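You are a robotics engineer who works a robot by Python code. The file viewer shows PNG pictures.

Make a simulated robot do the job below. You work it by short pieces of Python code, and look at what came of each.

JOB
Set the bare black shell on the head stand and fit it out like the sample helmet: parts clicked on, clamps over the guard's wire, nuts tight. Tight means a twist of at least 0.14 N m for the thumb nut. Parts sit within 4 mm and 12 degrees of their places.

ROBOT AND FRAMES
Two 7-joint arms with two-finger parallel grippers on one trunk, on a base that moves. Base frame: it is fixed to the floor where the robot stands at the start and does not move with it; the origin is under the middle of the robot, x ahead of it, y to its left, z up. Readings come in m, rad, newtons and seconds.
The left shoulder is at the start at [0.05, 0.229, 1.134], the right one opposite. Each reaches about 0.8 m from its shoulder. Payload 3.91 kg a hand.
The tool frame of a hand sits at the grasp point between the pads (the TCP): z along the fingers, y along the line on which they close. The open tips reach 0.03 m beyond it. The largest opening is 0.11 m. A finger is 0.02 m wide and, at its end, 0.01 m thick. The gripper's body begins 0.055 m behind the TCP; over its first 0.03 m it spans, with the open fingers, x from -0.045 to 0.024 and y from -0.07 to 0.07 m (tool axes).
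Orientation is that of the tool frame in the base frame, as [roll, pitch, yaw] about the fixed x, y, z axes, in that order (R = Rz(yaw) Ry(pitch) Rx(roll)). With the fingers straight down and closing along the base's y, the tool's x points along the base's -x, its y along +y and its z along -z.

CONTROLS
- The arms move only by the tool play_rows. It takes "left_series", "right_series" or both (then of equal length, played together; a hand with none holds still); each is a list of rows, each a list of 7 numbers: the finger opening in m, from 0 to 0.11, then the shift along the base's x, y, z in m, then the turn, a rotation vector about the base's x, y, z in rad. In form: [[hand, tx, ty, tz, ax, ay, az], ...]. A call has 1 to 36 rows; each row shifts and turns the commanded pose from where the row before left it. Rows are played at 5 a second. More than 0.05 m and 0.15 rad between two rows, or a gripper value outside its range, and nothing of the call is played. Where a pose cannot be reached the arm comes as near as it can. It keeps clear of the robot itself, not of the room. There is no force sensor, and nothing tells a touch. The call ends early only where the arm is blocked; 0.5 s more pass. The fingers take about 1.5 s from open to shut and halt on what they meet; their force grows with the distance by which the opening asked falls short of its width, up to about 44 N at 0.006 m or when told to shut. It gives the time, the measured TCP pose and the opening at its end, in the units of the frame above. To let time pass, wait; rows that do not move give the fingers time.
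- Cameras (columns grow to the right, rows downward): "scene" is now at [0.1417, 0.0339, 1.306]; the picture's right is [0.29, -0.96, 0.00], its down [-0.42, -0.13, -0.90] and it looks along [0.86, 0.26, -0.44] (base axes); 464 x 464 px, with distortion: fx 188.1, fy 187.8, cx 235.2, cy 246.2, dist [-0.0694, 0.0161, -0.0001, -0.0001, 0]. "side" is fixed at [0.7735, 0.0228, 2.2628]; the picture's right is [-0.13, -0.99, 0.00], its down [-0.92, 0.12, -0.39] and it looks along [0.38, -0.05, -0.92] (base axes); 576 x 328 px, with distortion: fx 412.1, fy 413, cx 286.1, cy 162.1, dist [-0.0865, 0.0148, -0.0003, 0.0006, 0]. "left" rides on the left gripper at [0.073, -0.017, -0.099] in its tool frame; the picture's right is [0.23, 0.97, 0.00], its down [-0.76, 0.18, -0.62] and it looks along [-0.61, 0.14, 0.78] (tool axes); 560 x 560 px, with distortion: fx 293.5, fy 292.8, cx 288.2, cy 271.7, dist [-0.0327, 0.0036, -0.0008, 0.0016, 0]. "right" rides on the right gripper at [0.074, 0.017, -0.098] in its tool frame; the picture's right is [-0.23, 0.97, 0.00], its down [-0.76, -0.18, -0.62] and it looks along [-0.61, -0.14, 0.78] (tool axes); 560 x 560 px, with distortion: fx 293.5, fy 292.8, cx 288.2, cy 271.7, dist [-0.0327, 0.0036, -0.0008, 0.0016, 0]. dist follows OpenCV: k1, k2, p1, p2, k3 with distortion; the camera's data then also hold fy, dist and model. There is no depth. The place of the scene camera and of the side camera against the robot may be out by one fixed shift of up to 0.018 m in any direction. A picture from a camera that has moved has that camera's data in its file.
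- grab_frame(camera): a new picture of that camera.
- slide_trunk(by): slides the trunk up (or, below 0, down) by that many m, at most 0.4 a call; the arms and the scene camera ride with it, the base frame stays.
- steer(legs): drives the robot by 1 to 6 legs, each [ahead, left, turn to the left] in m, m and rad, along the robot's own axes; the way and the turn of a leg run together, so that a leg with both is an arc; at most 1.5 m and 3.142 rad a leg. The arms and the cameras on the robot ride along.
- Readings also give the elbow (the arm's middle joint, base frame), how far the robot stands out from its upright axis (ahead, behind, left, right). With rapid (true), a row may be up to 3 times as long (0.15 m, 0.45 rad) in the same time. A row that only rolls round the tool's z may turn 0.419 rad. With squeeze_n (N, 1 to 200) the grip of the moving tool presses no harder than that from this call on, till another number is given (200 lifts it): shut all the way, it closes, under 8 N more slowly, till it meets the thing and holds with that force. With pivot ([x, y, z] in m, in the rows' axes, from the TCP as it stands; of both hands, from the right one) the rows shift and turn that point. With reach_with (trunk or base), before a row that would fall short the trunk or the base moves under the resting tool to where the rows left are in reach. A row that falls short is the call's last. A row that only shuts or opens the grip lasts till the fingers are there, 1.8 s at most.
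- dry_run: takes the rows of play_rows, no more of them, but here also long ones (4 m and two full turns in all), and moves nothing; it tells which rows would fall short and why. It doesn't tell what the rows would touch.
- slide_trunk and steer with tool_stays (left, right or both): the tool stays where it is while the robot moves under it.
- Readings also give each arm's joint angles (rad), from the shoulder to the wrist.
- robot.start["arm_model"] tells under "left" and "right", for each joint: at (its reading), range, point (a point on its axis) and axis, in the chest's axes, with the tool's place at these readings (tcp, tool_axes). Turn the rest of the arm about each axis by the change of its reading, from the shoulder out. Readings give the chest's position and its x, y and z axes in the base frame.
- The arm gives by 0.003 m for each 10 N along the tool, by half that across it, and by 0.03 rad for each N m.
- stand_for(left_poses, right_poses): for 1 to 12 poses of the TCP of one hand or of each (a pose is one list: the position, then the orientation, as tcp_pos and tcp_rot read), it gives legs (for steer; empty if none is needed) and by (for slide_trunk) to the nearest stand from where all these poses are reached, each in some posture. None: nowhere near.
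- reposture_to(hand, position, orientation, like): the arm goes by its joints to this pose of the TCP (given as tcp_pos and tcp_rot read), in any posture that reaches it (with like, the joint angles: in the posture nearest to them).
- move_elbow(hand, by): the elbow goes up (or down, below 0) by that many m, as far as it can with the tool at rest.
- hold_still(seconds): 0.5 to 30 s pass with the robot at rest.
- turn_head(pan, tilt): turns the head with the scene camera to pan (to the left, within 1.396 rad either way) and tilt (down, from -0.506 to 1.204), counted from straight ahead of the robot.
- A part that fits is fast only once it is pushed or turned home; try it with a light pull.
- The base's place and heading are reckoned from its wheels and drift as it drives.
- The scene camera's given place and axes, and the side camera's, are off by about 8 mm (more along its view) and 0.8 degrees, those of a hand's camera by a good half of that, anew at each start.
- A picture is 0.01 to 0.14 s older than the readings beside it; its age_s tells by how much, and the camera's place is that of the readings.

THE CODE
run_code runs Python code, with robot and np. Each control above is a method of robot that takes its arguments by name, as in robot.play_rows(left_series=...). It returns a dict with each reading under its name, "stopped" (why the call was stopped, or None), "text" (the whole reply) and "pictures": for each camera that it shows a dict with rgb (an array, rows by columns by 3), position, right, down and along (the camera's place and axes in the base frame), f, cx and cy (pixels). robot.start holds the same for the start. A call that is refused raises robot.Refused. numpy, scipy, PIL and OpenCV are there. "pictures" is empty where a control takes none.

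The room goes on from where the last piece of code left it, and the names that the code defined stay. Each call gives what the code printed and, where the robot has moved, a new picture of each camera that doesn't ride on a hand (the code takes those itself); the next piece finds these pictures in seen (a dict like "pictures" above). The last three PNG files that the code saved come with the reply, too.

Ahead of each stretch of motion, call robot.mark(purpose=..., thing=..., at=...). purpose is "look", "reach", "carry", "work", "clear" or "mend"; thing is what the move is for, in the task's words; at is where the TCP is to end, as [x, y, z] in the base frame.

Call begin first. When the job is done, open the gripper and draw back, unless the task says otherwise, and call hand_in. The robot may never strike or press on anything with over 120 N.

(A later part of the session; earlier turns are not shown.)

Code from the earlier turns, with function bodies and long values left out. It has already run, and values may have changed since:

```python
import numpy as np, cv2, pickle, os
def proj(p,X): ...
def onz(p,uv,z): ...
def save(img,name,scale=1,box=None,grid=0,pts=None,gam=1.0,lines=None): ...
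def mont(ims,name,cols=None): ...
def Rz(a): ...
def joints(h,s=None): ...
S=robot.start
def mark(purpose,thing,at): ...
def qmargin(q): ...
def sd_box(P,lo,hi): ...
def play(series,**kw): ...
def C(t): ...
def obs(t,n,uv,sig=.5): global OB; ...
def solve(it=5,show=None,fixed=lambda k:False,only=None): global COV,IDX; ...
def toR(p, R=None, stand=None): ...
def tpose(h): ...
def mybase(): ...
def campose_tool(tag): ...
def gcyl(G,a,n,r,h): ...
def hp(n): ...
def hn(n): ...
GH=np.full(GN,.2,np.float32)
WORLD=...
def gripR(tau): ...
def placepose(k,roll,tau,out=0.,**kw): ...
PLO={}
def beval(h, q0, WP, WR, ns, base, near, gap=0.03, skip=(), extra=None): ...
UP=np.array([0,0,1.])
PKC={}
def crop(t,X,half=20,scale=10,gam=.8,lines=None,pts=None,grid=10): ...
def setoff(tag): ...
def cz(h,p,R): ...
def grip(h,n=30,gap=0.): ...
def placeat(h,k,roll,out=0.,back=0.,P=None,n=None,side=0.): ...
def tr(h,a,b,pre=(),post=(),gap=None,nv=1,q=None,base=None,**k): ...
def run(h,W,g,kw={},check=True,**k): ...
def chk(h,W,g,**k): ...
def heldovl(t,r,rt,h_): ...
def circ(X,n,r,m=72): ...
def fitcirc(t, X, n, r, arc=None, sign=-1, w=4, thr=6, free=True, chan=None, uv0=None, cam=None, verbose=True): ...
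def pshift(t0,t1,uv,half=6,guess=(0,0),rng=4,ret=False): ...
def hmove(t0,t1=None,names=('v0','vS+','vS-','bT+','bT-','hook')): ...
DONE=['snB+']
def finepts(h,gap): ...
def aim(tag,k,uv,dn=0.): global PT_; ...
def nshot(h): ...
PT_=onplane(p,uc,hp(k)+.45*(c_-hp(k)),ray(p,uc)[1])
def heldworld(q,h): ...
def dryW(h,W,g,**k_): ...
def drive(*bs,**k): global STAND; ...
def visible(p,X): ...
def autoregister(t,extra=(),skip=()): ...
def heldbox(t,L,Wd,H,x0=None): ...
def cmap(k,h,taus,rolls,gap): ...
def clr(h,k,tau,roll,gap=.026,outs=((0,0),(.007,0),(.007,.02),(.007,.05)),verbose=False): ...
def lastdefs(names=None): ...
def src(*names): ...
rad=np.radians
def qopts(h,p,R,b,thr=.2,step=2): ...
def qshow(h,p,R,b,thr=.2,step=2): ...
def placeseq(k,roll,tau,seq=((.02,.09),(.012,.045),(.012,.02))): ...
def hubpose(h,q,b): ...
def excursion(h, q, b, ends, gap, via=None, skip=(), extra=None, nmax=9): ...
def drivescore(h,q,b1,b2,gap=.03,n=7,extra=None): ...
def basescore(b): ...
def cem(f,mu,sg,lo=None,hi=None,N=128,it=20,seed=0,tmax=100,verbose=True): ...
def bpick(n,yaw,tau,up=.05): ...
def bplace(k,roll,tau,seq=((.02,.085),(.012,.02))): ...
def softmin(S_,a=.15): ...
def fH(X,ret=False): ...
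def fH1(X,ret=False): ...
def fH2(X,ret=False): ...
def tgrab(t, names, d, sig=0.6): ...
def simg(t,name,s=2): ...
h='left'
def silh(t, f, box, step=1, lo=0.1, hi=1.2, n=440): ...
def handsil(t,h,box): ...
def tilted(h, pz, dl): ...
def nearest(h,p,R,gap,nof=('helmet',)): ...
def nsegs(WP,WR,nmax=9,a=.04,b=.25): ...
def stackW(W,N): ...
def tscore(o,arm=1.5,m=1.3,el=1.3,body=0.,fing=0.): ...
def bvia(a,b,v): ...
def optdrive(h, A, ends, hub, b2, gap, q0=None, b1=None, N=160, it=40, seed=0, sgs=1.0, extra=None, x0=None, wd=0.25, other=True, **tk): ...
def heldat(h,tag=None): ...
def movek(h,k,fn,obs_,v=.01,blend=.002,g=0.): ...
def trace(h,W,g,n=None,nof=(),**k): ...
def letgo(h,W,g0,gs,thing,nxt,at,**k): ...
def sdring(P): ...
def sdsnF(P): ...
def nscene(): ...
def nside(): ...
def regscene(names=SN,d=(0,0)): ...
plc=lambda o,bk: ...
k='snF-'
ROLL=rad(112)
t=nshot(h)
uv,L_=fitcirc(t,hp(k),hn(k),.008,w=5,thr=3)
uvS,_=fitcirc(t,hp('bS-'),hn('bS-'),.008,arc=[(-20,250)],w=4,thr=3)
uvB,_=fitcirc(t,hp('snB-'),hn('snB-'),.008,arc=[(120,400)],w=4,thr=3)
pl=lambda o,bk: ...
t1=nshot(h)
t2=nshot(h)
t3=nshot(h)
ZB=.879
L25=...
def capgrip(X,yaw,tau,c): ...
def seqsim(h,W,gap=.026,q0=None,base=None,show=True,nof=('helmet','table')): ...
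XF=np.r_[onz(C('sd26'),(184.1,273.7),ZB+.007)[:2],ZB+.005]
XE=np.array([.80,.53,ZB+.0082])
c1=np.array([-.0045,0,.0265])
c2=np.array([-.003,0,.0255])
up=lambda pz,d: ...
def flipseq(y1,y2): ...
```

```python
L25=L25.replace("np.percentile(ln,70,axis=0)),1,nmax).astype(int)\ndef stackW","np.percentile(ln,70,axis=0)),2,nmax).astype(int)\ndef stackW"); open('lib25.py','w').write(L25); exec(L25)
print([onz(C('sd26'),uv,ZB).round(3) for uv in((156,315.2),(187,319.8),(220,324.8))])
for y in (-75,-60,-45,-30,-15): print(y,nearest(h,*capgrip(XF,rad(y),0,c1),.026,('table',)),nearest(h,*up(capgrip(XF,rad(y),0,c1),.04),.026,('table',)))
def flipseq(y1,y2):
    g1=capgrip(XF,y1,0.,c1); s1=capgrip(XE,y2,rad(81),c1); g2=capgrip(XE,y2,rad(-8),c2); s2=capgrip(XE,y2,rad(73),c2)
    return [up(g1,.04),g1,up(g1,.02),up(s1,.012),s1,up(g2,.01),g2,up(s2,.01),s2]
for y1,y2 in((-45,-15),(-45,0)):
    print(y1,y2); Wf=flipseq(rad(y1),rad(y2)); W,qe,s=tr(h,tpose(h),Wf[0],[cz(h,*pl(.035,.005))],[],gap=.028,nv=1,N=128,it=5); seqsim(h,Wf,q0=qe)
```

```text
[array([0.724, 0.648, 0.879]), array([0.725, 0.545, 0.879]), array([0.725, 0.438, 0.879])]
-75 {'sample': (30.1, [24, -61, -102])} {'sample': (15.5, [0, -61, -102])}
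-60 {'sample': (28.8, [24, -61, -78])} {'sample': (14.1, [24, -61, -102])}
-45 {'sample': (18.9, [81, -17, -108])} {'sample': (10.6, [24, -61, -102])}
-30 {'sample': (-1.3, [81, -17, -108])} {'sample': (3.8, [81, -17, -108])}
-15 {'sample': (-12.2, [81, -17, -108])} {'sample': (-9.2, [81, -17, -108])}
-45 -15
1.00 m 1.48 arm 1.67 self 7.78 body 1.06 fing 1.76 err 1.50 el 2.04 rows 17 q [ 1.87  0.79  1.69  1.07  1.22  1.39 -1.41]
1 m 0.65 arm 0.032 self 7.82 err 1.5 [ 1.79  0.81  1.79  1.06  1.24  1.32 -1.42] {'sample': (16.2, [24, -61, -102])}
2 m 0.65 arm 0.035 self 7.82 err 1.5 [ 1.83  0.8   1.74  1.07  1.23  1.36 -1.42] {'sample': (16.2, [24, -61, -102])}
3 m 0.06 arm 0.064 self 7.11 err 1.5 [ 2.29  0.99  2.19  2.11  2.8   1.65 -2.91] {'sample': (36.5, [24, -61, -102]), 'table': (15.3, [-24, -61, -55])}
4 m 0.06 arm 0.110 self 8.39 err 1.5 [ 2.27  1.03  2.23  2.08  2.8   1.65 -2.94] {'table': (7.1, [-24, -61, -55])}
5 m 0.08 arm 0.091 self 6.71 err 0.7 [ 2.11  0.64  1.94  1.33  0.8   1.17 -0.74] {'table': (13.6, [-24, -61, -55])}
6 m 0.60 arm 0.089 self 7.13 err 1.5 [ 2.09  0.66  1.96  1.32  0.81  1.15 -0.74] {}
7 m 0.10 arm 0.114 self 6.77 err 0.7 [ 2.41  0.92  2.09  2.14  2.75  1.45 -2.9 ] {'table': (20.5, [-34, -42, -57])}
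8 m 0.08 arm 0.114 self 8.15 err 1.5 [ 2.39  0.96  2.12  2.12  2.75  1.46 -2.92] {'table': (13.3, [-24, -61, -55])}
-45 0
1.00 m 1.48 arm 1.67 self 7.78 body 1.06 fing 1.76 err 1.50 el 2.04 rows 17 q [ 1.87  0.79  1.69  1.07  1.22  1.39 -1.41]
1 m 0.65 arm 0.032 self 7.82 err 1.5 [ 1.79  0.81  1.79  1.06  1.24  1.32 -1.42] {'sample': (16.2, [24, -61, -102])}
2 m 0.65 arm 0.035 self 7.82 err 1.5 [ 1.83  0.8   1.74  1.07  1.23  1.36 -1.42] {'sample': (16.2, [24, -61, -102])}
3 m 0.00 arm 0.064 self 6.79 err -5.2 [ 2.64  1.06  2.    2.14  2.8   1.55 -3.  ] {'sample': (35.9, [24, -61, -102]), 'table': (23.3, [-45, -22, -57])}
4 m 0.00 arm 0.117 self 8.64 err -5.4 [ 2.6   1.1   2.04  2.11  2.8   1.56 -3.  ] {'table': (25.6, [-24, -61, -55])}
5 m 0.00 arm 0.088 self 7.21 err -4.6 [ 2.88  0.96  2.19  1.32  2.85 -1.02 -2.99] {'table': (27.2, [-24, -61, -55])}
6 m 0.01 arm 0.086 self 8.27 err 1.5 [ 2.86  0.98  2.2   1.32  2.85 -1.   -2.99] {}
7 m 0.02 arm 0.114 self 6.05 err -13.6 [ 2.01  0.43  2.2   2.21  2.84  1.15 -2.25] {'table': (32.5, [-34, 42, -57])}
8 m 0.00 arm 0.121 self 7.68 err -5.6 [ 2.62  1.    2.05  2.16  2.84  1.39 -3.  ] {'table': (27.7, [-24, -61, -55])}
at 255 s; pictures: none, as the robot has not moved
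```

```python
print(WORLD['table'](np.array([[.70,.5,.87],[.9,.5,.90]])))
_tb=WORLD['table']; WORLD['table']=lambda P:np.minimum(_tb(P),sd_box(P,[.723,-.3,.835],[1.44,.95,.879]))
def flipseq(y1,y2,XE,t1=78,t0=0):
    g1=capgrip(XF,y1,rad(t0),c1); s1=capgrip(XE,y2,rad(t1),c1); g2=capgrip(XE,y2,rad(-8),c2); s2=capgrip(XE,y2,rad(73),c2)
    return [up(g1,.04),g1,up(g1,.02),up(s1,.012),s1,up(g2,.01),g2,up(s2,.01),s2]
q1_=qe
for y2 in (-50,-35,-20):
    for vE in (.35,.45,.55,.65,.75):
        XE=np.array([.768,vE,ZB+.0082]); out,q=seqsim(h,flipseq(rad(-55),rad(y2),XE),q0=q1_,show=False)
        print(y2,vE,'m %.2f arm %.3f err %.1f'%tuple(np.min([o[:3] for o in out],0)),'table',min(o[3].get('table',(99,))[0] for o in out),'sample',min(o[3].get('sample',(99,))[0] for o in out[2:]),'helmet',min(o[3].get('helmet',(99,))[0] for o in out),q.round(2))
```

```text
[0.042 0.021]
-50 0.35 m 0.04 arm 0.024 err 1.5 table -3.9 sample 37.6 helmet 4.6 [ 2.22  0.78  2.38  2.03  2.4   1.44 -2.96]
-50 0.45 m 0.00 arm 0.032 err 1.5 table -3.9 sample 33.6 helmet 5.0 [ 2.37  0.98  2.07  1.98  2.14  1.54 -2.94]
-50 0.55 m 0.12 arm 0.032 err 1.5 table -3.9 sample 31.4 helmet 99 [ 2.71  1.16  1.63  1.83  1.9   1.58 -2.88]
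-50 0.65 m 0.09 arm 0.032 err 1.5 table -3.9 sample 30.4 helmet 99 [ 2.72  1.33  1.36  1.57  1.89  1.81 -2.71]
-50 0.75 m 0.00 arm 0.032 err -22.3 table -3.9 sample 29.7 helmet 99 [ 2.91  1.59  0.84  1.2   2.14  2.01 -2.46]
-35 0.35 m 0.00 arm 0.032 err -6.6 table 2.8 sample 39.2 helmet -10.1 [ 2.16  0.67  2.51  2.14  2.8   1.45 -2.96]
-35 0.45 m 0.00 arm 0.032 err 1.4 table 2.8 sample 35.5 helmet 7.6 [ 2.35  0.92  2.19  2.14  2.47  1.52 -3.  ]
-35 0.55 m 0.02 arm 0.032 err 1.5 table 2.8 sample 33.4 helmet 99 [ 2.8   1.11  1.65  2.02  2.15  1.5  -2.99]
-35 0.65 m 0.18 arm 0.032 err 1.5 table 2.8 sample 32.5 helmet 99 [ 2.78  1.25  1.38  1.8   2.08  1.69 -2.77]
-35 0.75 m 0.03 arm 0.032 err 1.5 table 2.8 sample 31.9 helmet 99 [ 2.76  1.47  1.11  1.47  2.19  1.88 -2.52]
-20 0.35 m 0.00 arm 0.032 err -17.4 table 14.2 sample 99 helmet -18.4 [ 1.85 -0.28  2.23  2.23  2.85  1.05 -1.83]
-20 0.45 m 0.00 arm 0.032 err -1.4 table 14.2 sample 37.2 helmet 19.3 [ 2.27  0.84  2.36  2.23  2.86  1.52 -3.  ]
-20 0.55 m 0.00 arm 0.032 err 1.0 table 14.2 sample 35.3 helmet 99 [ 2.49  1.04  1.95  2.16  2.55  1.57 -2.95]
-20 0.65 m 0.14 arm 0.032 err 1.5 table 14.2 sample 34.5 helmet 99 [ 2.83  1.18  1.45  1.98  2.31  1.58 -2.85]
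-20 0.75 m 0.16 arm 0.032 err 1.5 table 14.2 sample 33.8 helmet 99 [ 2.79  1.36  1.2   1.71  2.31  1.73 -2.58]
at 255 s; pictures: none, as the robot has not moved
```

```python
XE=np.array([.77,.55,ZB+.0082]); Wf=flipseq(rad(-55),rad(-15),XE); b=mybase()
for b in (mybase(),np.array([.17,.37,-1.11,1.131])):
    print(b)
    for nm,pz in (('g1',Wf[1]),('s1',Wf[4]),('g2',Wf[6]),('snB',placepose('snB-',rad(92),rad(73)))): print(nm); qshow(h,*pz,b,.25,3)
```

```text
67 1.17]
  0.44 psi  135 [ 0.33  1.9  -1.09  1.07  2.26 -1.15  2.47] elb [0.6  0.65 1.21]
  0.44 psi -180 [-0.48  2.11 -1.03  1.07 -0.    0.98 -1.08] elb [0.61 0.55 1.25]
  0.44 psi -158 [ 2.35  0.94  2.03  1.07  0.46  1.02 -1.31] elb [0.62 0.5  1.24]
  0.44 psi -135 [ 2.06  0.86  1.92  1.07  0.89  1.15 -1.49] elb [0.62 0.45 1.21]
  0.44 psi -112 [ 1.78  0.81  1.79  1.07  1.26  1.33 -1.59] elb [0.62 0.42 1.17]
  0.44 psi  -90 [ 1.51  0.78  1.64  1.07  1.6   1.53 -1.62] elb [0.62 0.41 1.11]
  0.28 psi  -68 [ 1.23  0.78  1.49  1.07  1.94  1.72 -1.58] elb [0.62 0.42 1.06]
  0.28 psi   67 [ 2.4   1.9  -2.05  1.07 -1.94  1.72 -0.58] elb [0.59 0.67 1.06]
  0.44 psi   90 [ 1.75  1.83 -1.77  1.07 -1.6   1.53 -0.54] elb [0.59 0.68 1.11]
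  0.44 psi  112 [ 0.97  1.83 -1.36  1.07 -1.26  1.33 -0.57] elb [0.59 0.67 1.17]
  0.44 psi  135 [ 0.33  1.9  -1.09  1.07 -0.89  1.15 -0.67] elb [0.6  0.65 1.21]
  0.44 psi  157 [-0.12  2.   -1.    1.07 -0.46  1.02 -0.85] elb [0.6  0.6  1.24]
s1
  0.34 psi -180 [-0.07  1.98 -1.5   2.17 -0.61 -1.52 -0.11] elb [0.6  0.62 1.24]
  0.32 psi -158 [ 2.34  1.05  2.11  2.17 -0.42 -1.69  0.2 ] elb [0.62 0.52 1.22]
  0.26 psi  -90 [ 1.25  0.37  2.27  2.17  0.32 -1.75  1.25] elb [0.55 0.32 1.03]
  0.34 psi  -68 [ 0.96  0.17  2.16  2.17  0.53 -1.6   1.57] elb [0.48 0.32 0.95]
  0.34 psi  -45 [ 0.66  0.    1.99  2.17  0.69 -1.4   1.86] elb [0.41 0.35 0.88]
  0.30 psi  -22 [ 0.34 -0.1   1.78  2.17  0.78 -1.16  2.13] elb [0.35 0.42 0.84]
  0.26 psi    0 [-0.   -0.13  1.54  2.17  0.81 -0.91  2.42] elb [0.31 0.51 0.82]
  0.29 psi  135 [ 1.25  2.25 -2.28  2.17 -0.8  -1.05 -0.66] elb [0.49 0.77 1.17]
  0.34 psi  157 [ 0.73  2.05 -2.02  2.17 -0.73 -1.3  -0.39] elb [0.55 0.71 1.22]
  0.25 psi  -68 [ 0.96  0.17  2.16  2.17 -2.61  1.6  -1.57] elb [0.48 0.32 0.95]
  0.34 psi  -45 [ 0.66  0.    1.99  2.17 -2.46  1.4  -1.28] elb [0.41 0.35 0.88]
  0.30 psi  -22 [ 0.34 -0.1   1.78  2.17 -2.36  1.16 -1.01] elb [0.35 0.42 0.84]
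  0.26 psi    0 [-0.   -0.13  1.54  2.17 -2.33  0.91 -0.72] elb [0.31 0.51 0.82]
  0.32 psi   22 [-0.34 -0.08  1.31  2.17 -2.42  0.66 -0.36] elb [0.28 0.6  0.84]
  0.29 psi  135 [ 1.25  2.25 -2.28  2.17  2.34  1.05  2.48] elb [0.49 0.77 1.17]
g2
  0.58 psi -135 [ 2.12  0.62  1.91  1.49 -2.28 -1.1   2.28] elb [0.59 0.39 1.25]
  0.68 psi -112 [ 1.82  0.54  1.78  1.49 -1.95 -1.33  2.13] elb [0.59 0.35 1.19]
  0.41 psi  -90 [ 1.52  0.51  1.64  1.49 -1.65 -1.59  2.07] elb [0.58 0.34 1.11]
  0.30 psi   90 [ 1.69  1.97 -1.72  1.49  1.59 -1.65 -2.7 ] elb [0.56 0.72 1.11]
  0.26 psi  112 [ 1.01  1.98 -1.39  1.49  1.88 -1.39 -2.74] elb [0.57 0.71 1.19]
  0.26 psi -180 [-0.39  2.3  -1.06  1.49 -0.06  0.89 -0.28] elb [0.58 0.53 1.31]
  0.54 psi -158 [ 2.42  0.72  2.01  1.49  0.44  0.94 -0.61] elb [0.59 0.46 1.29]
  0.66 psi -135 [ 2.12  0.62  1.91  1.49  0.86  1.1  -0.87] elb [0.59 0.39 1.25]
  0.68 psi -112 [ 1.82  0.54  1.78  1.49  1.2   1.33 -1.01] elb [0.59 0.35 1.19]
  0.41 psi  -90 [ 1.52  0.51  1.64  1.49  1.49  1.59 -1.07] elb [0.58 0.34 1.11]
  0.35 psi   90 [ 1.69  1.97 -1.72  1.49 -1.55  1.65  0.44] elb [0.56 0.72 1.11]
  0.59 psi  112 [ 1.01  1.98 -1.39  1.49 -1.26  1.39  0.4 ] elb [0.57 0.71 1.19]
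  0.51 psi  135 [ 0.43  2.06 -1.15  1.49 -0.94  1.15  0.27] elb [0.57 0.66 1.25]
  0.39 psi  157 [-0.03  2.18 -1.06  1.49 -0.54  0.97  0.04] elb [0.58 0.6  1.29]
snB
  0.27 psi  -22 [ 0.58  0.84  1.31  0.69  1.28 -0.93 -2.74] elb [0.59 0.51 0.97]
  0.29 psi    0 [ 0.39  0.89  1.08  0.69  1.64 -0.8  -2.72] elb [0.59 0.54 0.97]
  0.29 psi  112 [-0.09  1.43 -0.37  0.69 -2.08 -0.66  2.71] elb [0.62 0.62 1.08]
  0.35 psi  135 [ 1.01  1.49 -1.83  0.69 -1.66 -0.79  2.65] elb [0.62 0.6  1.1 ]
  0.35 psi  -68 [ 0.96  0.83  1.77  0.69 -2.51  1.14  0.23] elb [0.61 0.46 1.01]
  0.36 psi  -45 [ 0.77  0.82  1.54  0.69 -2.19  1.05  0.34] elb [0.6  0.48 0.99]
  0.36 psi  -22 [ 0.58  0.84  1.31  0.69 -1.86  0.93  0.41] elb [0.59 0.51 0.97]
  0.36 psi    0 [ 0.39  0.89  1.08  0.69 -1.5   0.8   0.43] elb [0.59 0.54 0.97]
  0.36 psi   22 [ 0.21  0.96  0.85  0.69 -1.09  0.67  0.37] elb [0.59 0.57 0.97]
  0.36 psi   45 [ 0.05  1.06  0.62  0.69 -0.6   0.57  0.22] elb [0.59 0.6  0.99]
  0.36 psi   67 [-0.09  1.17  0.37  0.69 -0.02  0.53 -0.03] elb [0.6  0.62 1.01]
  0.36 psi   90 [-0.18  1.3   0.09  0.69  0.56  0.56 -0.27] elb [0.61 0.62 1.05]
  0.36 psi  112 [-0.09  1.43 -0.37  0.69  1.06  0.66 -0.43] elb [0.62 0.62 1.08]
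  0.36 psi  135 [ 1.01  1.49 -1.83  0.69  1.48  0.79 -0.49] elb [0.62 0.6  1.1 ]
[ 0.17   0.37  -1.11   1.131]
g1
  0.44 psi -135 [ 2.19  0.82  1.79  1.38 -2.19 -1.04  1.31] elb [0.69 0.39 1.24]
  0.44 psi -112 [ 1.84  0.78  1.73  1.38 -1.84 -1.27  1.19] elb [0.69 0.35 1.18]
  0.44 psi  -90 [ 1.51  0.75  1.65  1.38 -1.53 -1.52  1.16] elb [0.69 0.34 1.12]
  0.43 psi   90 [ 1.67  2.1  -1.69  1.38  1.53 -1.52  2.57] elb [0.58 0.68 1.12]
  0.44 psi  112 [ 1.17  2.09 -1.57  1.38  1.84 -1.27  2.54] elb [0.59 0.66 1.18]
  0.44 psi  135 [ 0.68  2.1  -1.45  1.38  2.19 -1.04  2.42] elb [0.61 0.63 1.24]
  0.36 psi -180 [-0.2   2.2  -1.32  1.38 -0.    0.81 -1.27] elb [0.65 0.51 1.29]
  0.42 psi -158 [ 2.55  0.88  1.82  1.38  0.52  0.87 -1.6 ] elb [0.67 0.44 1.28]
  0.44 psi -135 [ 2.19  0.82  1.79  1.38  0.96  1.04 -1.83] elb [0.69 0.39 1.24]
  0.44 psi -112 [ 1.84  0.78  1.73  1.38  1.3   1.27 -1.95] elb [0.69 0.35 1.18]
  0.44 psi  -90 [ 1.51  0.75  1.65  1.38  1.61  1.52 -1.98] elb [0.69 0.34 1.12]
  0.44 psi   90 [ 1.67  2.1  -1.69  1.38 -1.61  1.52 -0.57] elb [0.58 0.68 1.12]
  0.44 psi  112 [ 1.17  2.09 -1.57  1.38 -1.3   1.27 -0.6 ] elb [0.59 0.66 1.18]
  0.44 psi  135 [ 0.68  2.1  -1.45  1.38 -0.96  1.04 -0.72] elb [0.61 0.63 1.24]
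  0.42 psi  157 [ 0.22  2.14 -1.36  1.38 -0.52  0.87 -0.95] elb [0.63 0.57 1.28]
s1
  0.31 psi  -22 [ 0.37 -0.01  2.14  2.2   1.   -1.55  1.98] elb [0.46 0.34 0.84]
  0.31 psi  -22 [ 0.37 -0.01  2.14  2.2  -2.14  1.55 -1.16] elb [0.46 0.34 0.84]
g2
  0.63 psi -135 [ 2.21  0.62  1.8   1.75 -2.23 -0.98  1.94] elb [0.66 0.34 1.27]
  0.76 psi -112 [ 1.86  0.56  1.73  1.75 -1.91 -1.25  1.78] elb [0.67 0.29 1.2 ]
  0.46 psi  -90 [ 1.52  0.53  1.65  1.75 -1.65 -1.54  1.71] elb [0.67 0.27 1.12]
  0.39 psi -158 [ 2.57  0.69  1.83  1.75  0.46  0.78 -0.89] elb [0.64 0.41 1.32]
  0.76 psi -135 [ 2.21  0.62  1.8   1.75  0.91  0.98 -1.2 ] elb [0.66 0.34 1.27]
  0.76 psi -112 [ 1.86  0.56  1.73  1.75  1.23  1.25 -1.36] elb [0.67 0.29 1.2 ]
  0.46 psi  -90 [ 1.52  0.53  1.65  1.75  1.49  1.54 -1.43] elb [0.67 0.27 1.12]
  0.32 psi   90 [ 1.65  2.25 -1.69  1.75 -1.58  1.66  0.36] elb [0.55 0.7  1.12]
  0.34 psi  112 [ 1.17  2.23 -1.56  1.75 -1.33  1.35  0.32] elb [0.56 0.68 1.2 ]
  0.32 psi  135 [ 0.69  2.25 -1.44  1.75 -1.04  1.07  0.2 ] elb [0.57 0.64 1.27]
  0.26 psi  157 [ 0.23  2.3  -1.36  1.75 -0.64  0.84 -0.05] elb [0.6  0.57 1.32]
snB
  0.43 psi -180 [-0.66  1.87 -0.89  1.13 -1.04 -1.29  2.58] elb [0.69 0.51 1.18]
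  0.29 psi  -45 [ 0.68  0.66  1.68  1.13  0.9  -1.37 -2.63] elb [0.65 0.39 0.95]
  0.34 psi   45 [-0.36  0.85  1.02  1.13  2.32 -0.58 -2.67] elb [0.59 0.59 0.95]
  0.28 psi  112 [ 1.8   1.9  -2.28  1.13 -2.05 -0.68  2.56] elb [0.63 0.63 1.1 ]
  0.46 psi  135 [ 1.13  1.78 -1.97  1.13 -1.66 -0.88  2.47] elb [0.65 0.61 1.14]
  0.46 psi  157 [ 0.09  1.77 -1.28  1.13 -1.34 -1.09  2.49] elb [0.67 0.56 1.17]
  0.46 psi -180 [-0.66  1.87 -0.89  1.13  2.1   1.29 -0.57] elb [0.69 0.51 1.18]
  0.31 psi  -68 [ 0.94  0.7   1.85  1.13 -2.55  1.52  0.36] elb [0.67 0.36 0.99]
  0.29 psi  -45 [ 0.68  0.66  1.68  1.13 -2.24  1.37  0.51] elb [0.65 0.39 0.95]
  0.35 psi   45 [-0.36  0.85  1.02  1.13 -0.82  0.58  0.48] elb [0.59 0.59 0.95]
  0.46 psi   67 [-0.64  0.97  0.9   1.13 -0.17  0.48  0.11] elb [0.6  0.62 0.99]
  0.25 psi   90 [ 2.2   2.04 -2.31  1.13  0.55  0.52 -0.33] elb [0.61 0.64 1.05]
  0.28 psi  112 [ 1.8   1.9  -2.28  1.13  1.09  0.68 -0.58] elb [0.63 0.63 1.1 ]
  0.46 psi  135 [ 1.13  1.78 -1.97  1.13  1.48  0.88 -0.67] elb [0.65 0.61 1.14]
  0.46 psi  157 [ 0.09  1.77 -1.28  1.13  1.8   1.09 -0.65] elb [0.67 0.56 1.17]
at 255 s; pictures: none, as the robot has not moved
```

```python
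best=[]
for y1 in (-60,):
  Wf=flipseq(rad(y1),rad(-20),XE); W0,q1_,s=tr(h,tpose(h),up(Wf[1],.03),[cz(h,*pl(.035,.005))],[],gap=.028,nv=2,N=160,it=6)
  for y2 in (-30,-25,-20,-12):
    for vE in (.64,.68,.72):
        XE=np.array([.772,vE,ZB+.0082]); out,q=seqsim(h,flipseq(rad(y1),rad(y2),XE,76)[1:],q0=q1_,show=False)
        print(y2,vE,'m %.2f arm %.3f err %.1f'%tuple(np.min([o[:3] for o in out],0)),'table',min(o[3].get('table',(99,))[0] for o in out),'sample',min(o[3].get('sample',(99,))[0] for o in out[2:]),q.round(2))
trace(h,W0,.028)
```

```text
1.00 m 1.94 arm 1.67 self 7.23 body 1.12 fing 1.48 err 1.50 el 2.06 rows 18 q [ 1.9   0.79  1.74  1.07  1.16  1.34 -1.66]
-30 0.64 m 0.05 arm 0.036 err 1.5 table 6.3 sample 99 [ 2.92  1.2   1.35  1.88  2.12  1.59 -2.83]
-30 0.68 m 0.06 arm 0.036 err 1.5 table 6.3 sample 99 [ 2.9   1.26  1.25  1.77  2.12  1.67 -2.73]
-30 0.72 m 0.08 arm 0.036 err 1.5 table 6.3 sample 99 [ 2.89  1.35  1.14  1.65  2.15  1.75 -2.63]
-25 0.64 m 0.02 arm 0.036 err 1.5 table 9.1 sample 99 [ 2.95  1.17  1.37  1.94  2.2   1.55 -2.87]
-25 0.68 m 0.04 arm 0.036 err 1.5 table 9.1 sample 99 [ 2.92  1.24  1.27  1.84  2.19  1.62 -2.76]
-25 0.72 m 0.06 arm 0.036 err 1.5 table 9.1 sample 99 [ 2.91  1.31  1.16  1.72  2.2   1.7  -2.65]
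-20 0.64 m 0.04 arm 0.036 err 1.5 table 12.6 sample 99 [ 2.93  1.16  1.42  2.    2.3   1.53 -2.89]
-20 0.68 m 0.02 arm 0.036 err 1.5 table 12.6 sample 99 [ 2.95  1.21  1.29  1.9   2.26  1.58 -2.79]
-20 0.72 m 0.04 arm 0.036 err 1.5 table 12.6 sample 99 [ 2.92  1.28  1.19  1.79  2.26  1.65 -2.68]
-12 0.64 m 0.01 arm 0.036 err 1.5 table 22.2 sample 99 [ 2.96  1.13  1.47  2.07  2.46  1.48 -2.96]
-12 0.68 m 0.00 arm 0.036 err 1.5 table 22.2 sample 99 [ 2.97  1.17  1.35  1.99  2.4   1.52 -2.85]
-12 0.72 m 0.03 arm 0.036 err 1.5 table 22.2 sample 99 [ 2.93  1.23  1.25  1.89  2.38  1.58 -2.72]
0 [0.909 0.48  0.974] {'table': (23.2, [81, -17, -108]), 'sample': (33.7, [81, -17, -108]), 'helmet': (7.1, [-10, -24, 30])}
1 [0.894 0.48  0.968] {'table': (25.4, [24, -61, -55]), 'sample': (38.9, [81, -17, -108]), 'helmet': (20.2, [10, 14, 30])}
2 [0.881 0.476 0.963] {'table': (24.3, [24, -61, -55]), 'helmet': (21.1, [10, 24, 30]), 'sample': (38.7, [81, -17, -108])}
3 [0.868 0.472 0.957] {'table': (24.2, [24, -61, -55]), 'sample': (35.7, [81, -17, -108]), 'helmet': (26.9, [10, 24, 30])}
4 [0.856 0.467 0.952] {'table': (24.6, [24, -61, -55]), 'sample': (35.1, [81, -17, -108]), 'helmet': (35.7, [10, 14, 30])}
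5 [0.844 0.464 0.947] {'table': (26.1, [24, -61, -55]), 'sample': (35.6, [81, -17, -108])}
6 [0.836 0.462 0.945] {'table': (29.4, [-24, -61, -55]), 'sample': (36.5, [81, -17, -108])}
7 [0.834 0.464 0.947] {'table': (32.1, [-10, -24, 30]), 'sample': (35.7, [81, -17, -108])}
8 [0.835 0.467 0.952] {'table': (33.6, [-10, -24, 30]), 'sample': (27.0, [81, -17, -108])}
9 [0.836 0.47  0.956] {'table': (36.7, [-10, -24, 30]), 'sample': (23.9, [81, -17, -108])}
10 [0.837 0.474 0.961] {'sample': (25.7, [81, -17, -108])}
11 [0.838 0.477 0.965] {'sample': (34.1, [81, -17, -108])}
12 [0.839 0.48  0.97 ] {'sample': (38.2, [81, -17, -108])}
13 [0.84  0.483 0.974] {}
14 [0.841 0.487 0.978] {}
15 [0.844 0.499 0.977] {'helmet': (38.1, [81, -17, -108])}
16 [0.85  0.52  0.969] {'helmet': (38.8, [81, -17, -108])}
17 [0.859 0.549 0.955] {'sample': (28.6, [0, -61, -102]), 'helmet': (38.8, [81, -17, -108])}
18 [0.865 0.571 0.945] {'table': (35.5, [-10, -24, 30]), 'sample': (20.9, [24, -61, -102])}
19 [0.868 0.58  0.94 ] {'table': (31.8, [10, 24, 30]), 'sample': (17.7, [24, -61, -102])}
at 255 s; pictures: none, as the robot has not moved
```

```python
c1=np.array([-.003,0,.0295])
def flipseq(y1,y2,XE,t1=67,t0=-14,t3=71):
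    g1=capgrip(XF,y1,rad(t0),c1); s1=capgrip(XE,y2,rad(t1),c1); g2=capgrip(XE,y2,rad(-8),c2); s2=capgrip(XE,y2,rad(t3),c2)
    return [up(g1,.03),g1,up(g1,.015),up(s1,.012),s1,up(g2,.01),g2,up(s2,.01),s2]
for y1 in(-75,-90): print(y1,nearest(h,*flipseq(rad(y1),0,XE)[0],.026,('table',)),nearest(h,*flipseq(rad(y1),0,XE)[1],.026,('table',)))
y1=-80; Wf=flipseq(rad(y1),rad(-20),XE); W0,q1_,s=tr(h,tpose(h),Wf[0],[cz(h,*pl(.035,.005))],[],gap=.028,nv=2,N=160,it=6)
for y2 in (-90,-75,-60,-45):
    for uE,vE in ((.78,.58),(.78,.66),(.83,.58),(.83,.64)):
        XE=np.array([uE,vE,ZB+.0082]); out,q=seqsim(h,flipseq(rad(y1),rad(y2),XE),q0=q1_,show=False)
        print(y2,uE,vE,'m %.2f arm %.3f err %.1f'%tuple(np.min([o[:3] for o in out],0)),'table',min(o[3].get('table',(99,))[0] for o in out),'sample',min(o[3].get('sample',(99,))[0] for o in out[2:]),'helmet',min(o[3].get('helmet',(99,))[0] for o in out),q.round(2))
```

```text
-75 {'sample': (19.6, [-24, -61, -102]), 'helmet': (13.5, [81, -17, -108])} {'sample': (30.4, [0, -61, -102]), 'helmet': (22.9, [81, -17, -108])}
-90 {'sample': (33.0, [-24, -61, -102]), 'helmet': (27.9, [81, -17, -108])} {'sample': (34.6, [-24, -61, -102]), 'helmet': (34.3, [81, -17, -108])}
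1.00 m 1.33 arm 1.67 self 7.52 body 1.69 fing 1.58 err 1.50 el 1.92 rows 21 q [ 1.8   0.71  1.75  1.05  1.01  1.3  -1.87]
-90 0.78 0.58 m 0.12 arm 0.036 err 1.5 table -4.7 sample 28.8 helmet 22.5 [ 2.62  1.41  1.64  1.01  1.36  1.87 -2.61]
-90 0.78 0.66 m 0.00 arm 0.045 err -21.6 table -4.7 sample 26.8 helmet 22.5 [ 2.97  1.47  1.14  0.88  1.39  1.99 -2.57]
-90 0.83 0.58 m 0.14 arm 0.036 err 1.5 table -4.7 sample 24.9 helmet 22.5 [ 2.57  1.58  1.82  0.6   1.33  1.85 -2.34]
-90 0.83 0.64 m 0.00 arm 0.017 err -10.3 table -4.7 sample 23.0 helmet 22.5 [ 2.55  1.77  1.55  0.28  1.62  1.99 -2.21]
-75 0.78 0.58 m 0.25 arm 0.036 err 1.5 table -4.7 sample 30.4 helmet 22.5 [ 2.72  1.31  1.53  1.32  1.52  1.75 -2.68]
-75 0.78 0.66 m 0.02 arm 0.036 err 1.5 table -4.7 sample 28.8 helmet 22.5 [ 2.75  1.51  1.23  1.02  1.69  1.97 -2.57]
-75 0.83 0.58 m 0.28 arm 0.036 err 1.5 table -4.7 sample 26.3 helmet 22.5 [ 2.66  1.39  1.62  1.05  1.54  1.71 -2.5 ]
-75 0.83 0.64 m 0.13 arm 0.036 err 1.5 table -4.7 sample 24.7 helmet 22.5 [ 2.7   1.56  1.37  0.79  1.7   1.87 -2.39]
-60 0.78 0.58 m 0.15 arm 0.048 err 1.5 table -4.7 sample 32.5 helmet 22.5 [ 2.81  1.23  1.48  1.58  1.69  1.62 -2.75]
-60 0.78 0.66 m 0.13 arm 0.048 err 1.5 table -4.7 sample 31.1 helmet 22.5 [ 2.83  1.39  1.22  1.33  1.77  1.83 -2.63]
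-60 0.83 0.58 m 0.21 arm 0.036 err 1.5 table -4.7 sample 28.1 helmet 22.5 [ 2.76  1.28  1.56  1.37  1.71  1.56 -2.6 ]
-60 0.83 0.64 m 0.18 arm 0.036 err 1.5 table -4.7 sample 26.8 helmet 22.5 [ 2.78  1.4   1.37  1.18  1.77  1.71 -2.5 ]
-45 0.78 0.58 m 0.06 arm 0.053 err 1.5 table -4.7 sample 33.4 helmet 22.5 [ 2.91  1.15  1.46  1.8   1.89  1.49 -2.84]
-45 0.78 0.66 m 0.06 arm 0.053 err 1.5 table -4.7 sample 32.1 helmet 22.5 [ 2.91  1.29  1.23  1.59  1.9   1.68 -2.69]
-45 0.83 0.58 m 0.11 arm 0.044 err 1.5 table -4.7 sample 29.4 helmet 22.5 [ 2.86  1.18  1.55  1.62  1.9   1.41 -2.71]
-45 0.83 0.64 m 0.11 arm 0.038 err 1.5 table -4.7 sample 23.1 helmet 22.5 [ 2.86  1.28  1.38  1.47  1.91  1.55 -2.6 ]
at 255 s; pictures: none, as the robot has not moved
```

```python
Y1=rad(-85); Y2=rad(-75); XE=np.array([.835,.58,ZB+.0082]); Wf=flipseq(Y1,Y2,XE); hov=(Wf[0][0]+[-.004,0,0],Wf[0][1])
W0,q1_,s=tr(h,tpose(h),hov,[cz(h,*pl(.035,.005))],[],gap=.028,nv=2,N=192,it=7,w=.006); r=chk(h,W0,.028); dryW(h,W0,.028); trace(h,W0,.028)
```

```text
0.86 m 0.86 arm 1.67 self 5.47 body 2.33 fing 2.24 err 1.40 el 2.15 rows 29 q [ 2.74  0.99  2.26  1.11  2.64 -1.07  1.89]
left 31 rows margin 0.15 (j5) err 0.000 0.00 clear 0.043 self 0.077 hand 0.018 helmet row 0 q [ 2.7   0.97  2.25  1.11  2.71 -1.06  1.86]
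31 rows: every row is in reach
0 [0.909 0.48  0.975] {'table': (23.5, [81, -17, -108]), 'sample': (34.2, [81, -17, -108]), 'helmet': (7.4, [-10, -24, 30])}
1 [0.902 0.488 0.986] {'table': (29.1, [81, -17, -108]), 'helmet': (21.0, [-10, -14, 30])}
2 [0.896 0.492 0.998] {'helmet': (28.1, [-10, 24, 30])}
3 [0.891 0.496 1.01 ] {'helmet': (28.2, [-10, 24, 30])}
4 [0.885 0.5   1.021] {'helmet': (31.5, [-10, 24, 30])}
5 [0.88  0.503 1.033] {'helmet': (36.1, [-10, 14, 30])}
6 [0.875 0.507 1.044] {}
7 [0.869 0.511 1.056] {}
8 [0.864 0.514 1.066] {}
9 [0.861 0.517 1.07 ] {}
10 [0.859 0.518 1.067] {}
11 [0.858 0.519 1.062] {}
12 [0.857 0.52  1.057] {}
13 [0.856 0.521 1.052] {}
14 [0.855 0.521 1.047] {}
15 [0.854 0.522 1.042] {}
16 [0.853 0.523 1.037] {}
17 [0.852 0.524 1.033] {}
18 [0.851 0.525 1.028] {}
19 [0.85  0.526 1.023] {}
20 [0.849 0.526 1.018] {}
21 [0.848 0.528 1.012] {}
22 [0.849 0.532 1.005] {}
23 [0.851 0.538 0.996] {}
24 [0.853 0.544 0.987] {}
25 [0.855 0.55  0.978] {}
26 [0.857 0.556 0.969] {}
27 [0.859 0.562 0.96 ] {}
28 [0.861 0.568 0.951] {'helmet': (33.2, [81, -17, -108])}
29 [0.862 0.572 0.945] {'table': (34.2, [10, 24, 30]), 'helmet': (25.6, [81, -17, -108]), 'sample': (34.8, [-24, -61, -102])}
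30 [0.862 0.574 0.942] {'table': (31.7, [10, 24, 30]), 'sample': (30.3, [-24, -61, -102]), 'helmet': (23.5, [81, -17, -108])}
at 255 s; pictures: scene, side
```

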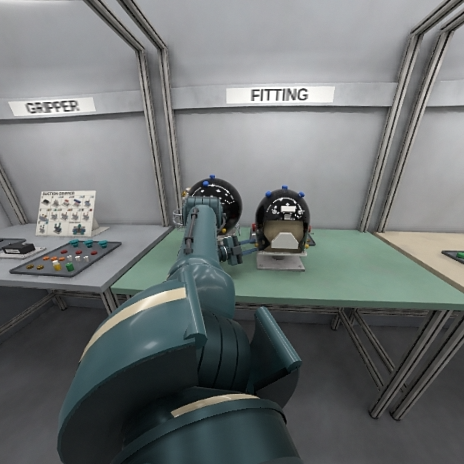

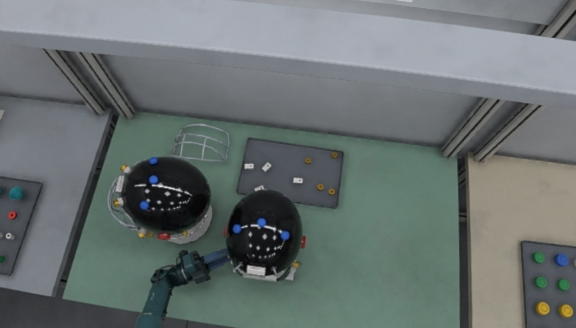

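```python
for sd_ in range(4):
    W0,q1_,s=tr(h,tpose(h),hov,[cz(h,*pl(.035,.005))],[],gap=.028,nv=1+sd_%2,N=192,it=7,w=.006,longway=False,seed=sd_)
    if s>.95: break
r=chk(h,W0,.028); trace(h,W0,.028); seqsim(h,[hov]+Wf[1:7],q0=q1_);
```

```text
1.00 m 1.00 arm 1.09 self 7.42 body 1.03 fing 1.72 err 1.49 el 1.74 rows 21 q [ 1.85  0.68  1.77  1.11  0.97  1.24 -1.97]
left 23 rows margin 0.26 (j6) err 0.000 0.00 clear 0.027 self 0.114 hand 0.010 helmet row 18 q [ 1.85  0.68  1.77  1.11  0.97  1.24 -1.97]
0 [0.909 0.48  0.974] {'table': (23.4, [81, -17, -108]), 'sample': (33.8, [81, -17, -108]), 'helmet': (7.2, [-10, -24, 30])}
1 [0.893 0.479 0.973] {'table': (27.4, [24, -61, -102]), 'sample': (39.5, [81, -17, -108]), 'helmet': (19.8, [10, 14, 30])}
2 [0.879 0.474 0.971] {'table': (29.9, [24, -61, -55]), 'sample': (34.9, [81, -17, -108]), 'helmet': (22.2, [10, 14, 30])}
3 [0.865 0.469 0.97 ] {'table': (32.5, [24, -61, -55]), 'sample': (31.0, [81, -17, -108]), 'helmet': (31.6, [10, 24, 30])}
4 [0.851 0.464 0.969] {'table': (36.0, [24, -61, -55]), 'sample': (30.4, [81, -17, -108]), 'helmet': (38.4, [10, 24, 30])}
5 [0.837 0.459 0.967] {'sample': (32.5, [81, -17, -108])}
6 [0.823 0.454 0.966] {'sample': (39.3, [81, -17, -108])}
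7 [0.809 0.449 0.964] {}
8 [0.8   0.447 0.963] {}
9 [0.797 0.451 0.961] {}
10 [0.802 0.46  0.96 ] {}
11 [0.807 0.471 0.958] {'sample': (34.8, [0, 0, -190]), 'table': (40.0, [-10, -24, 30])}
12 [0.813 0.481 0.957] {'table': (38.1, [-10, -24, 30]), 'sample': (28.7, [0, 0, -190]), 'helmet': (39.0, [81, -17, -108])}
13 [0.818 0.491 0.955] {'table': (36.6, [-10, -24, 30]), 'sample': (27.1, [0, 0, -190]), 'helmet': (32.8, [81, -17, -108])}
14 [0.824 0.502 0.953] {'table': (35.5, [-10, -24, 30]), 'sample': (27.9, [0, 0, -190]), 'helmet': (27.0, [81, -17, -108])}
15 [0.829 0.512 0.952] {'table': (34.8, [-10, -24, 30]), 'sample': (30.0, [0, 0, -190]), 'helmet': (21.4, [81, -17, -108])}
16 [0.835 0.522 0.95 ] {'table': (34.4, [-10, -24, 30]), 'sample': (30.4, [0, 0, -190]), 'helmet': (16.4, [81, -17, -108])}
17 [0.84  0.533 0.948] {'table': (34.3, [-10, -24, 30]), 'sample': (33.0, [0, 0, -190]), 'helmet': (12.3, [81, -17, -108])}
18 [0.846 0.543 0.947] {'table': (33.5, [10, -24, 30]), 'sample': (33.0, [-24, -61, -102]), 'helmet': (10.0, [81, -17, -108])}
19 [0.851 0.553 0.945] {'table': (32.8, [10, -24, 30]), 'sample': (29.6, [-24, -61, -102]), 'helmet': (10.0, [81, -17, -108])}
20 [0.857 0.563 0.944] {'table': (32.3, [10, -24, 30]), 'sample': (28.9, [-24, -61, -102]), 'helmet': (12.7, [81, -17, -108])}
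21 [0.861 0.571 0.942] {'table': (31.9, [10, -24, 30]), 'sample': (29.2, [-24, -61, -102]), 'helmet': (17.9, [81, -17, -108])}
22 [0.862 0.574 0.942] {'table': (31.7, [10, 24, 30]), 'sample': (30.0, [-24, -61, -102]), 'helmet': (22.1, [81, -17, -108])}
1 m 0.73 arm 0.058 self 7.48 err 1.5 [ 1.78  0.71  1.84  1.07  0.99  1.2  -1.95] {'sample': (33.7, [-24, -61, -102]), 'helmet': (28.3, [81, -17, -108])}
2 m 0.74 arm 0.058 self 7.51 err 1.5 [ 1.81  0.71  1.8   1.08  0.98  1.22 -1.95] {'sample': (33.4, [-24, -61, -102]), 'helmet': (26.9, [81, -17, -108])}
3 m 0.31 arm 0.047 self 7.62 err 1.5 [ 2.62  1.33  1.62  1.08  1.54  1.7  -2.47] {'sample': (27.2, [-24, -61, -102]), 'helmet': (35.1, [81, -17, -108]), 'table': (15.3, [-45, -22, -57])}
4 m 0.32 arm 0.052 self 9.24 err 1.5 [ 2.62  1.36  1.64  1.06  1.53  1.68 -2.48] {'table': (3.3, [-45, -22, -57])}
5 m 0.38 arm 0.065 self 7.36 err 1.5 [ 1.94  0.68  1.83  1.25  0.98  1.17 -1.89] {'table': (16.0, [-45, -22, -57])}
6 m 0.71 arm 0.068 self 7.38 err 1.5 [ 1.92  0.69  1.86  1.25  0.98  1.15 -1.88] {}
at 255 s; pictures: none, as the robot has not moved
```

```python
W=list(W0); W[2]=(W0[2][0]+[-.02,.05,0],W0[2][1]); r=chk(h,W,.028); out,_=seqsim(h,W,.028,nof=())
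if min(v[0] for o in out[1:] for v in o[3].values())>15:
    mark('clear','yellow cap',toR(W[1][0])); mark('mend','fallen yellow cap',toR(Wf[1][0])); run(h,W,.028); t=nshot(h); print(t); p=C(t); hmove('sd15')
    Xs=np.r_[XF[:2],ZB+.010]; mont([save(p,None,1.7,gam=.8,pts=[proj(p,Xs)]),crop(t,Xs,40,12,lines=[proj(p,circ(Xs,UP,.0085))])],'a1.png')
```

```text
left 23 rows margin 0.17 (j6) err 0.000 0.00 clear 0.030 self 0.114 hand 0.018 helmet row 0 q [ 1.81  0.68  1.74  1.11  1.03  1.27 -1.98]
1 m 0.41 arm 0.042 self 9.05 err 1.5 [ 2.48  1.24  2.1   1.19  1.93  1.53 -0.51] {'table': (21.9, [81, -17, -108]), 'sample': (34.3, [81, -17, -108]), 'helmet': (9.5, [-10, -24, 30])}
2 m 0.16 arm 0.049 self 8.17 err 1.5 [ 2.24  0.93  1.86  1.37  1.41  1.84 -1.21] {'table': (28.5, [24, -61, -55]), 'helmet': (28.4, [10, 14, 30]), 'sample': (36.1, [81, -17, -108])}
3 m 0.17 arm 0.030 self 7.41 err 1.5 [ 1.8   0.68  1.74  1.11  1.03  1.27 -1.99] {'table': (31.4, [10, 14, 30]), 'sample': (27.2, [-24, -61, -102]), 'helmet': (19.3, [81, -17, -108])}
left at [0.8581 0.5907 0.9413] meas-cmd mm [ 0.5  0.8 -0.6] deg [-0.24 -0.06  0.03] gap 0.0278 q [ 1.94  0.71  1.83  1.1   0.83  1.18 -1.92] elb [0.6  0.41 1.2 ] cz 1.128
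l56
shell moved mm:  v0(-0.3,0.2) vS+(-1.1,0.3) vS-(0.3,0.4) bT+(-2.0,3.4) bT-(0.5,3.4) hook(11.8,-7.3)?
at 260 s; pictures: scene, side, a1.png
```

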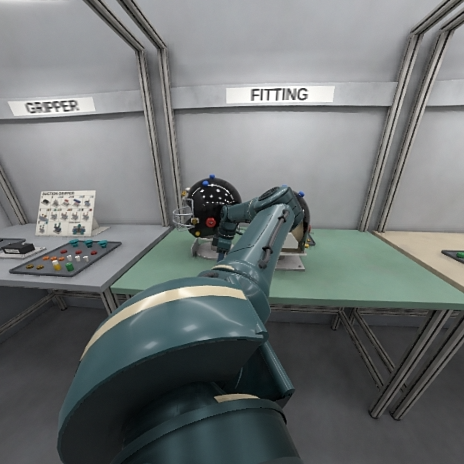

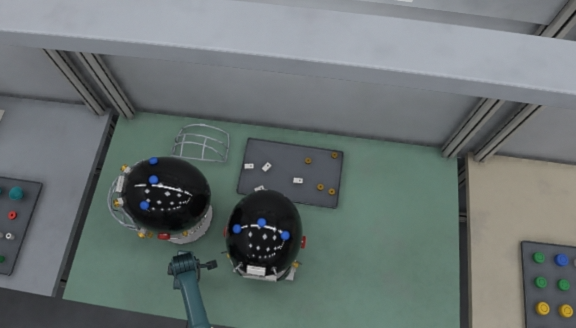

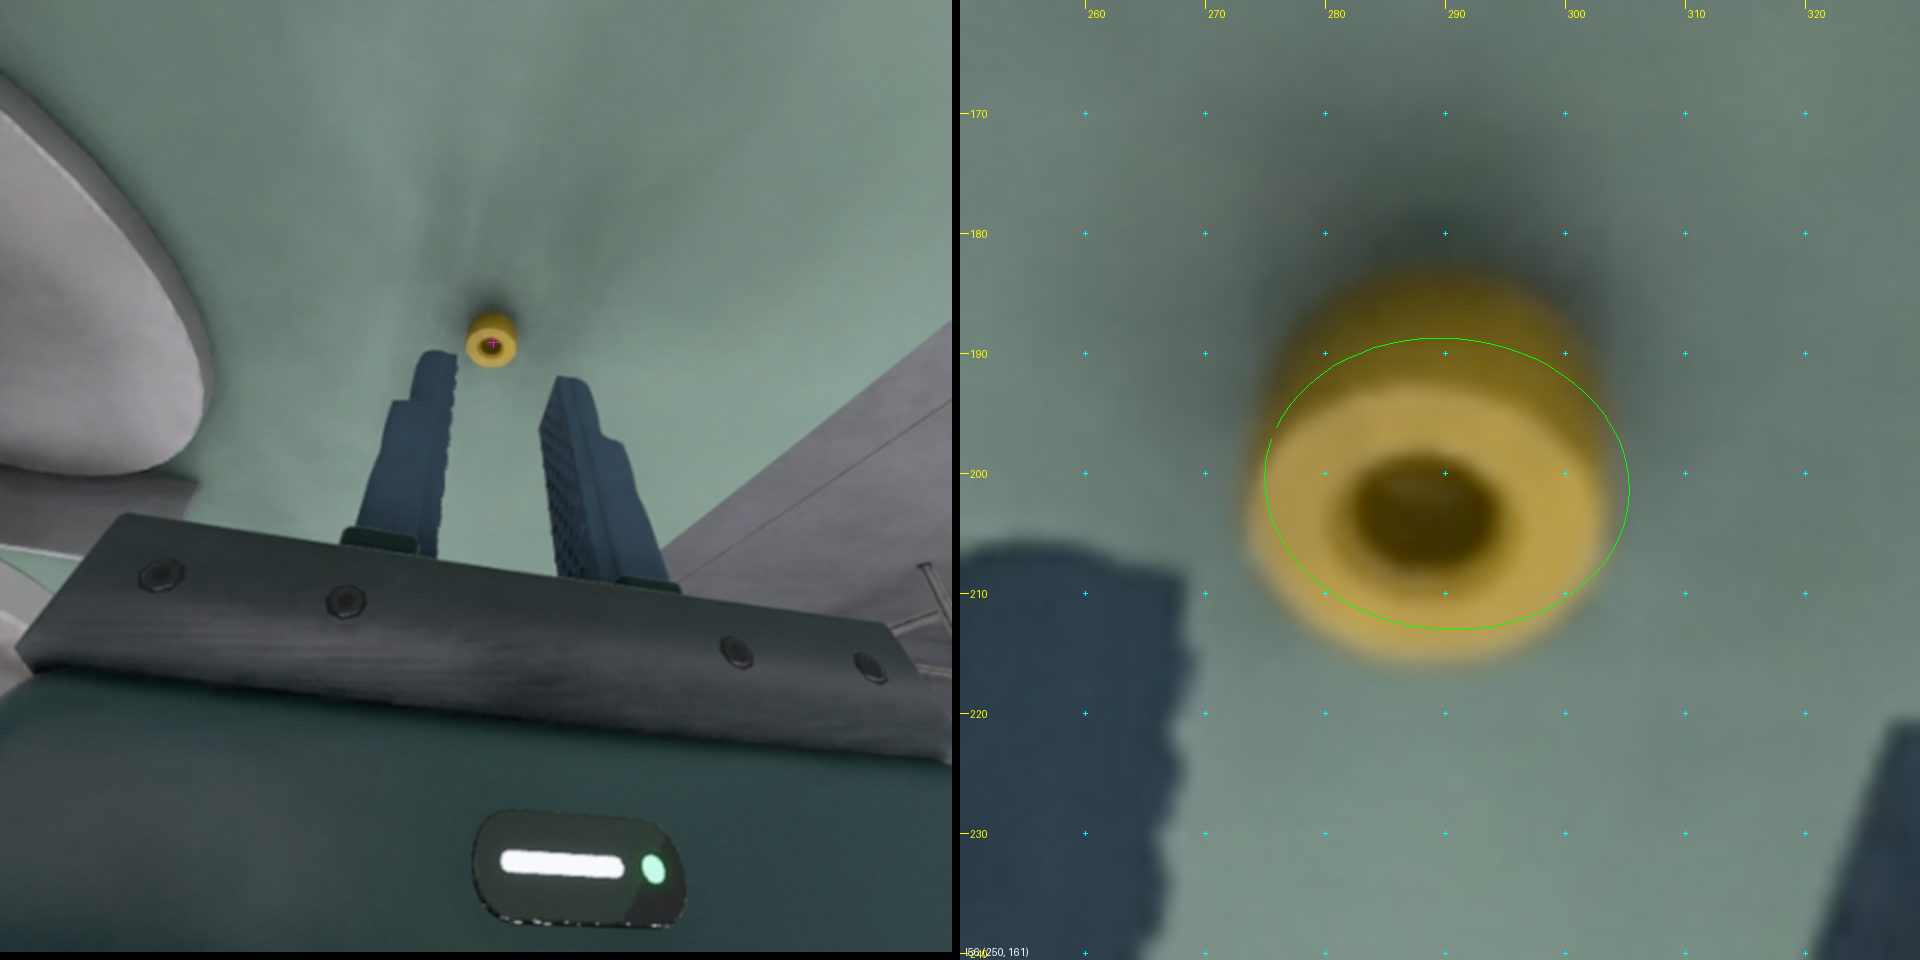

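```python
t0_=t; uv0=(288.4,204.3); Xs=onz(C(t),uv0,ZB+.010); print(Xs); XF=np.r_[Xs[:2],ZB+.005]; setoff(t)
g1=capgrip(XF,Y1,rad(-14),c1); run(h,[tpose(h),cz(h,*up(g1,.0005))],.028,v=.02); t=nshot(h); print(t); p=C(t)
mont([crop(t,Xs,40,12,lines=[proj(p,circ(Xs,UP,.0085))],pts=[proj(p,Xs)])],'a1.png')
```

```text
[0.8658 0.5861 0.889 ]
offset cmd-true mm [-0.7 -1.5 -0.2] deg [ 0.21  0.08 -0.01]
left at [0.8589 0.5907 0.9126] meas-cmd mm [-2.2 -0.1  0.4] deg [ 0.23 -0.08  0.04] gap 0.0278 q [ 1.88  0.73  1.9   1.08  0.84  1.14 -1.9 ] elb [0.61 0.42 1.19] cz 1.128
l57
at 260 s; pictures: scene, side, a1.png
```

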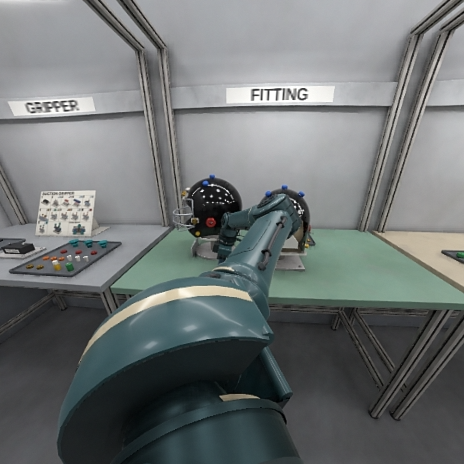

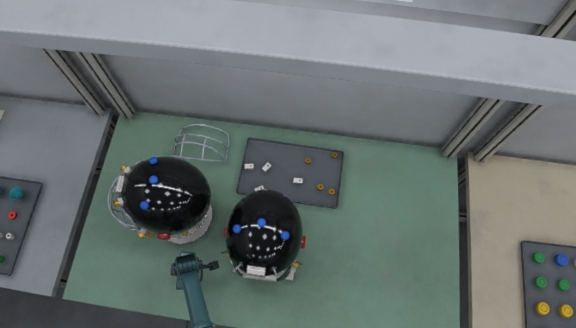

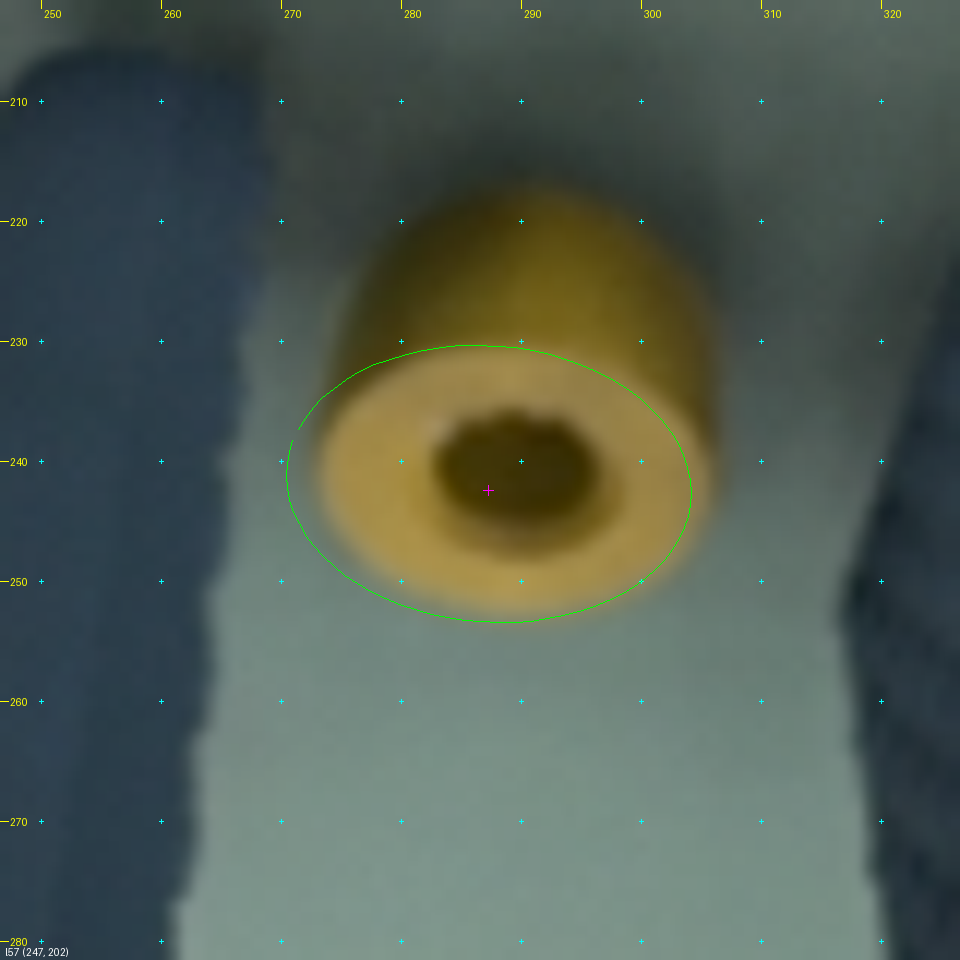

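```python
grip(h,25); t=nshot(h); print(t,S['left_finger_gap']); p,R=campose_tool(t); Xs=onz(C(t),(289.3,241.9),ZB+.010); cc=R.T@(Xs-UP*.005-p); ax=R.T@-UP; print('centre in tool',(cc*1e3).round(1),'axis to top',ax.round(2)); cc[1]=0; setoff(t)
def lowest(pz,gap=.016):
    H=finepts(h,gap); P=pz[0]+H[:,:3]@pz[1].T; d=P[:,2]-H[:,3]-ZB; f=H[:,2]>-.03; return round(d[f].min()*1e3,1),round(d[~f].min()*1e3,1)
for tau in (64,66,68):
    R=Rz(Y2)@gripR(rad(tau)); a_=R@ax; hc=.0085*np.sqrt(1-a_[2]**2)+.003*abs(a_[2]); s1=capgrip(np.r_[XE[:2],ZB+hc],Y2,rad(tau),cc); print(tau,'axis',a_.round(2),'centre h %.1f'%(hc*1e3),lowest(s1))
mont([crop(t,np.array([291,236.]),30,14)],'a1.png')
```

```text
l58 0.0163
centre in tool [-2.7 -1.6 30.3] axis to top [0.25 0.   0.97]
offset cmd-true mm [ 1.7 -0.6 -0.4] deg [-0.15  0.09 -0.02]
64 axis [ 0.25 -0.95 -0.2 ] centre h 8.9 (np.float64(2.5), np.float64(9.2))
66 axis [ 0.25 -0.95 -0.17] centre h 8.9 (np.float64(2.4), np.float64(5.8))
68 axis [ 0.26 -0.96 -0.13] centre h 8.8 (np.float64(2.2), np.float64(2.3))
at 262 s; pictures: scene, side, a1.png
```

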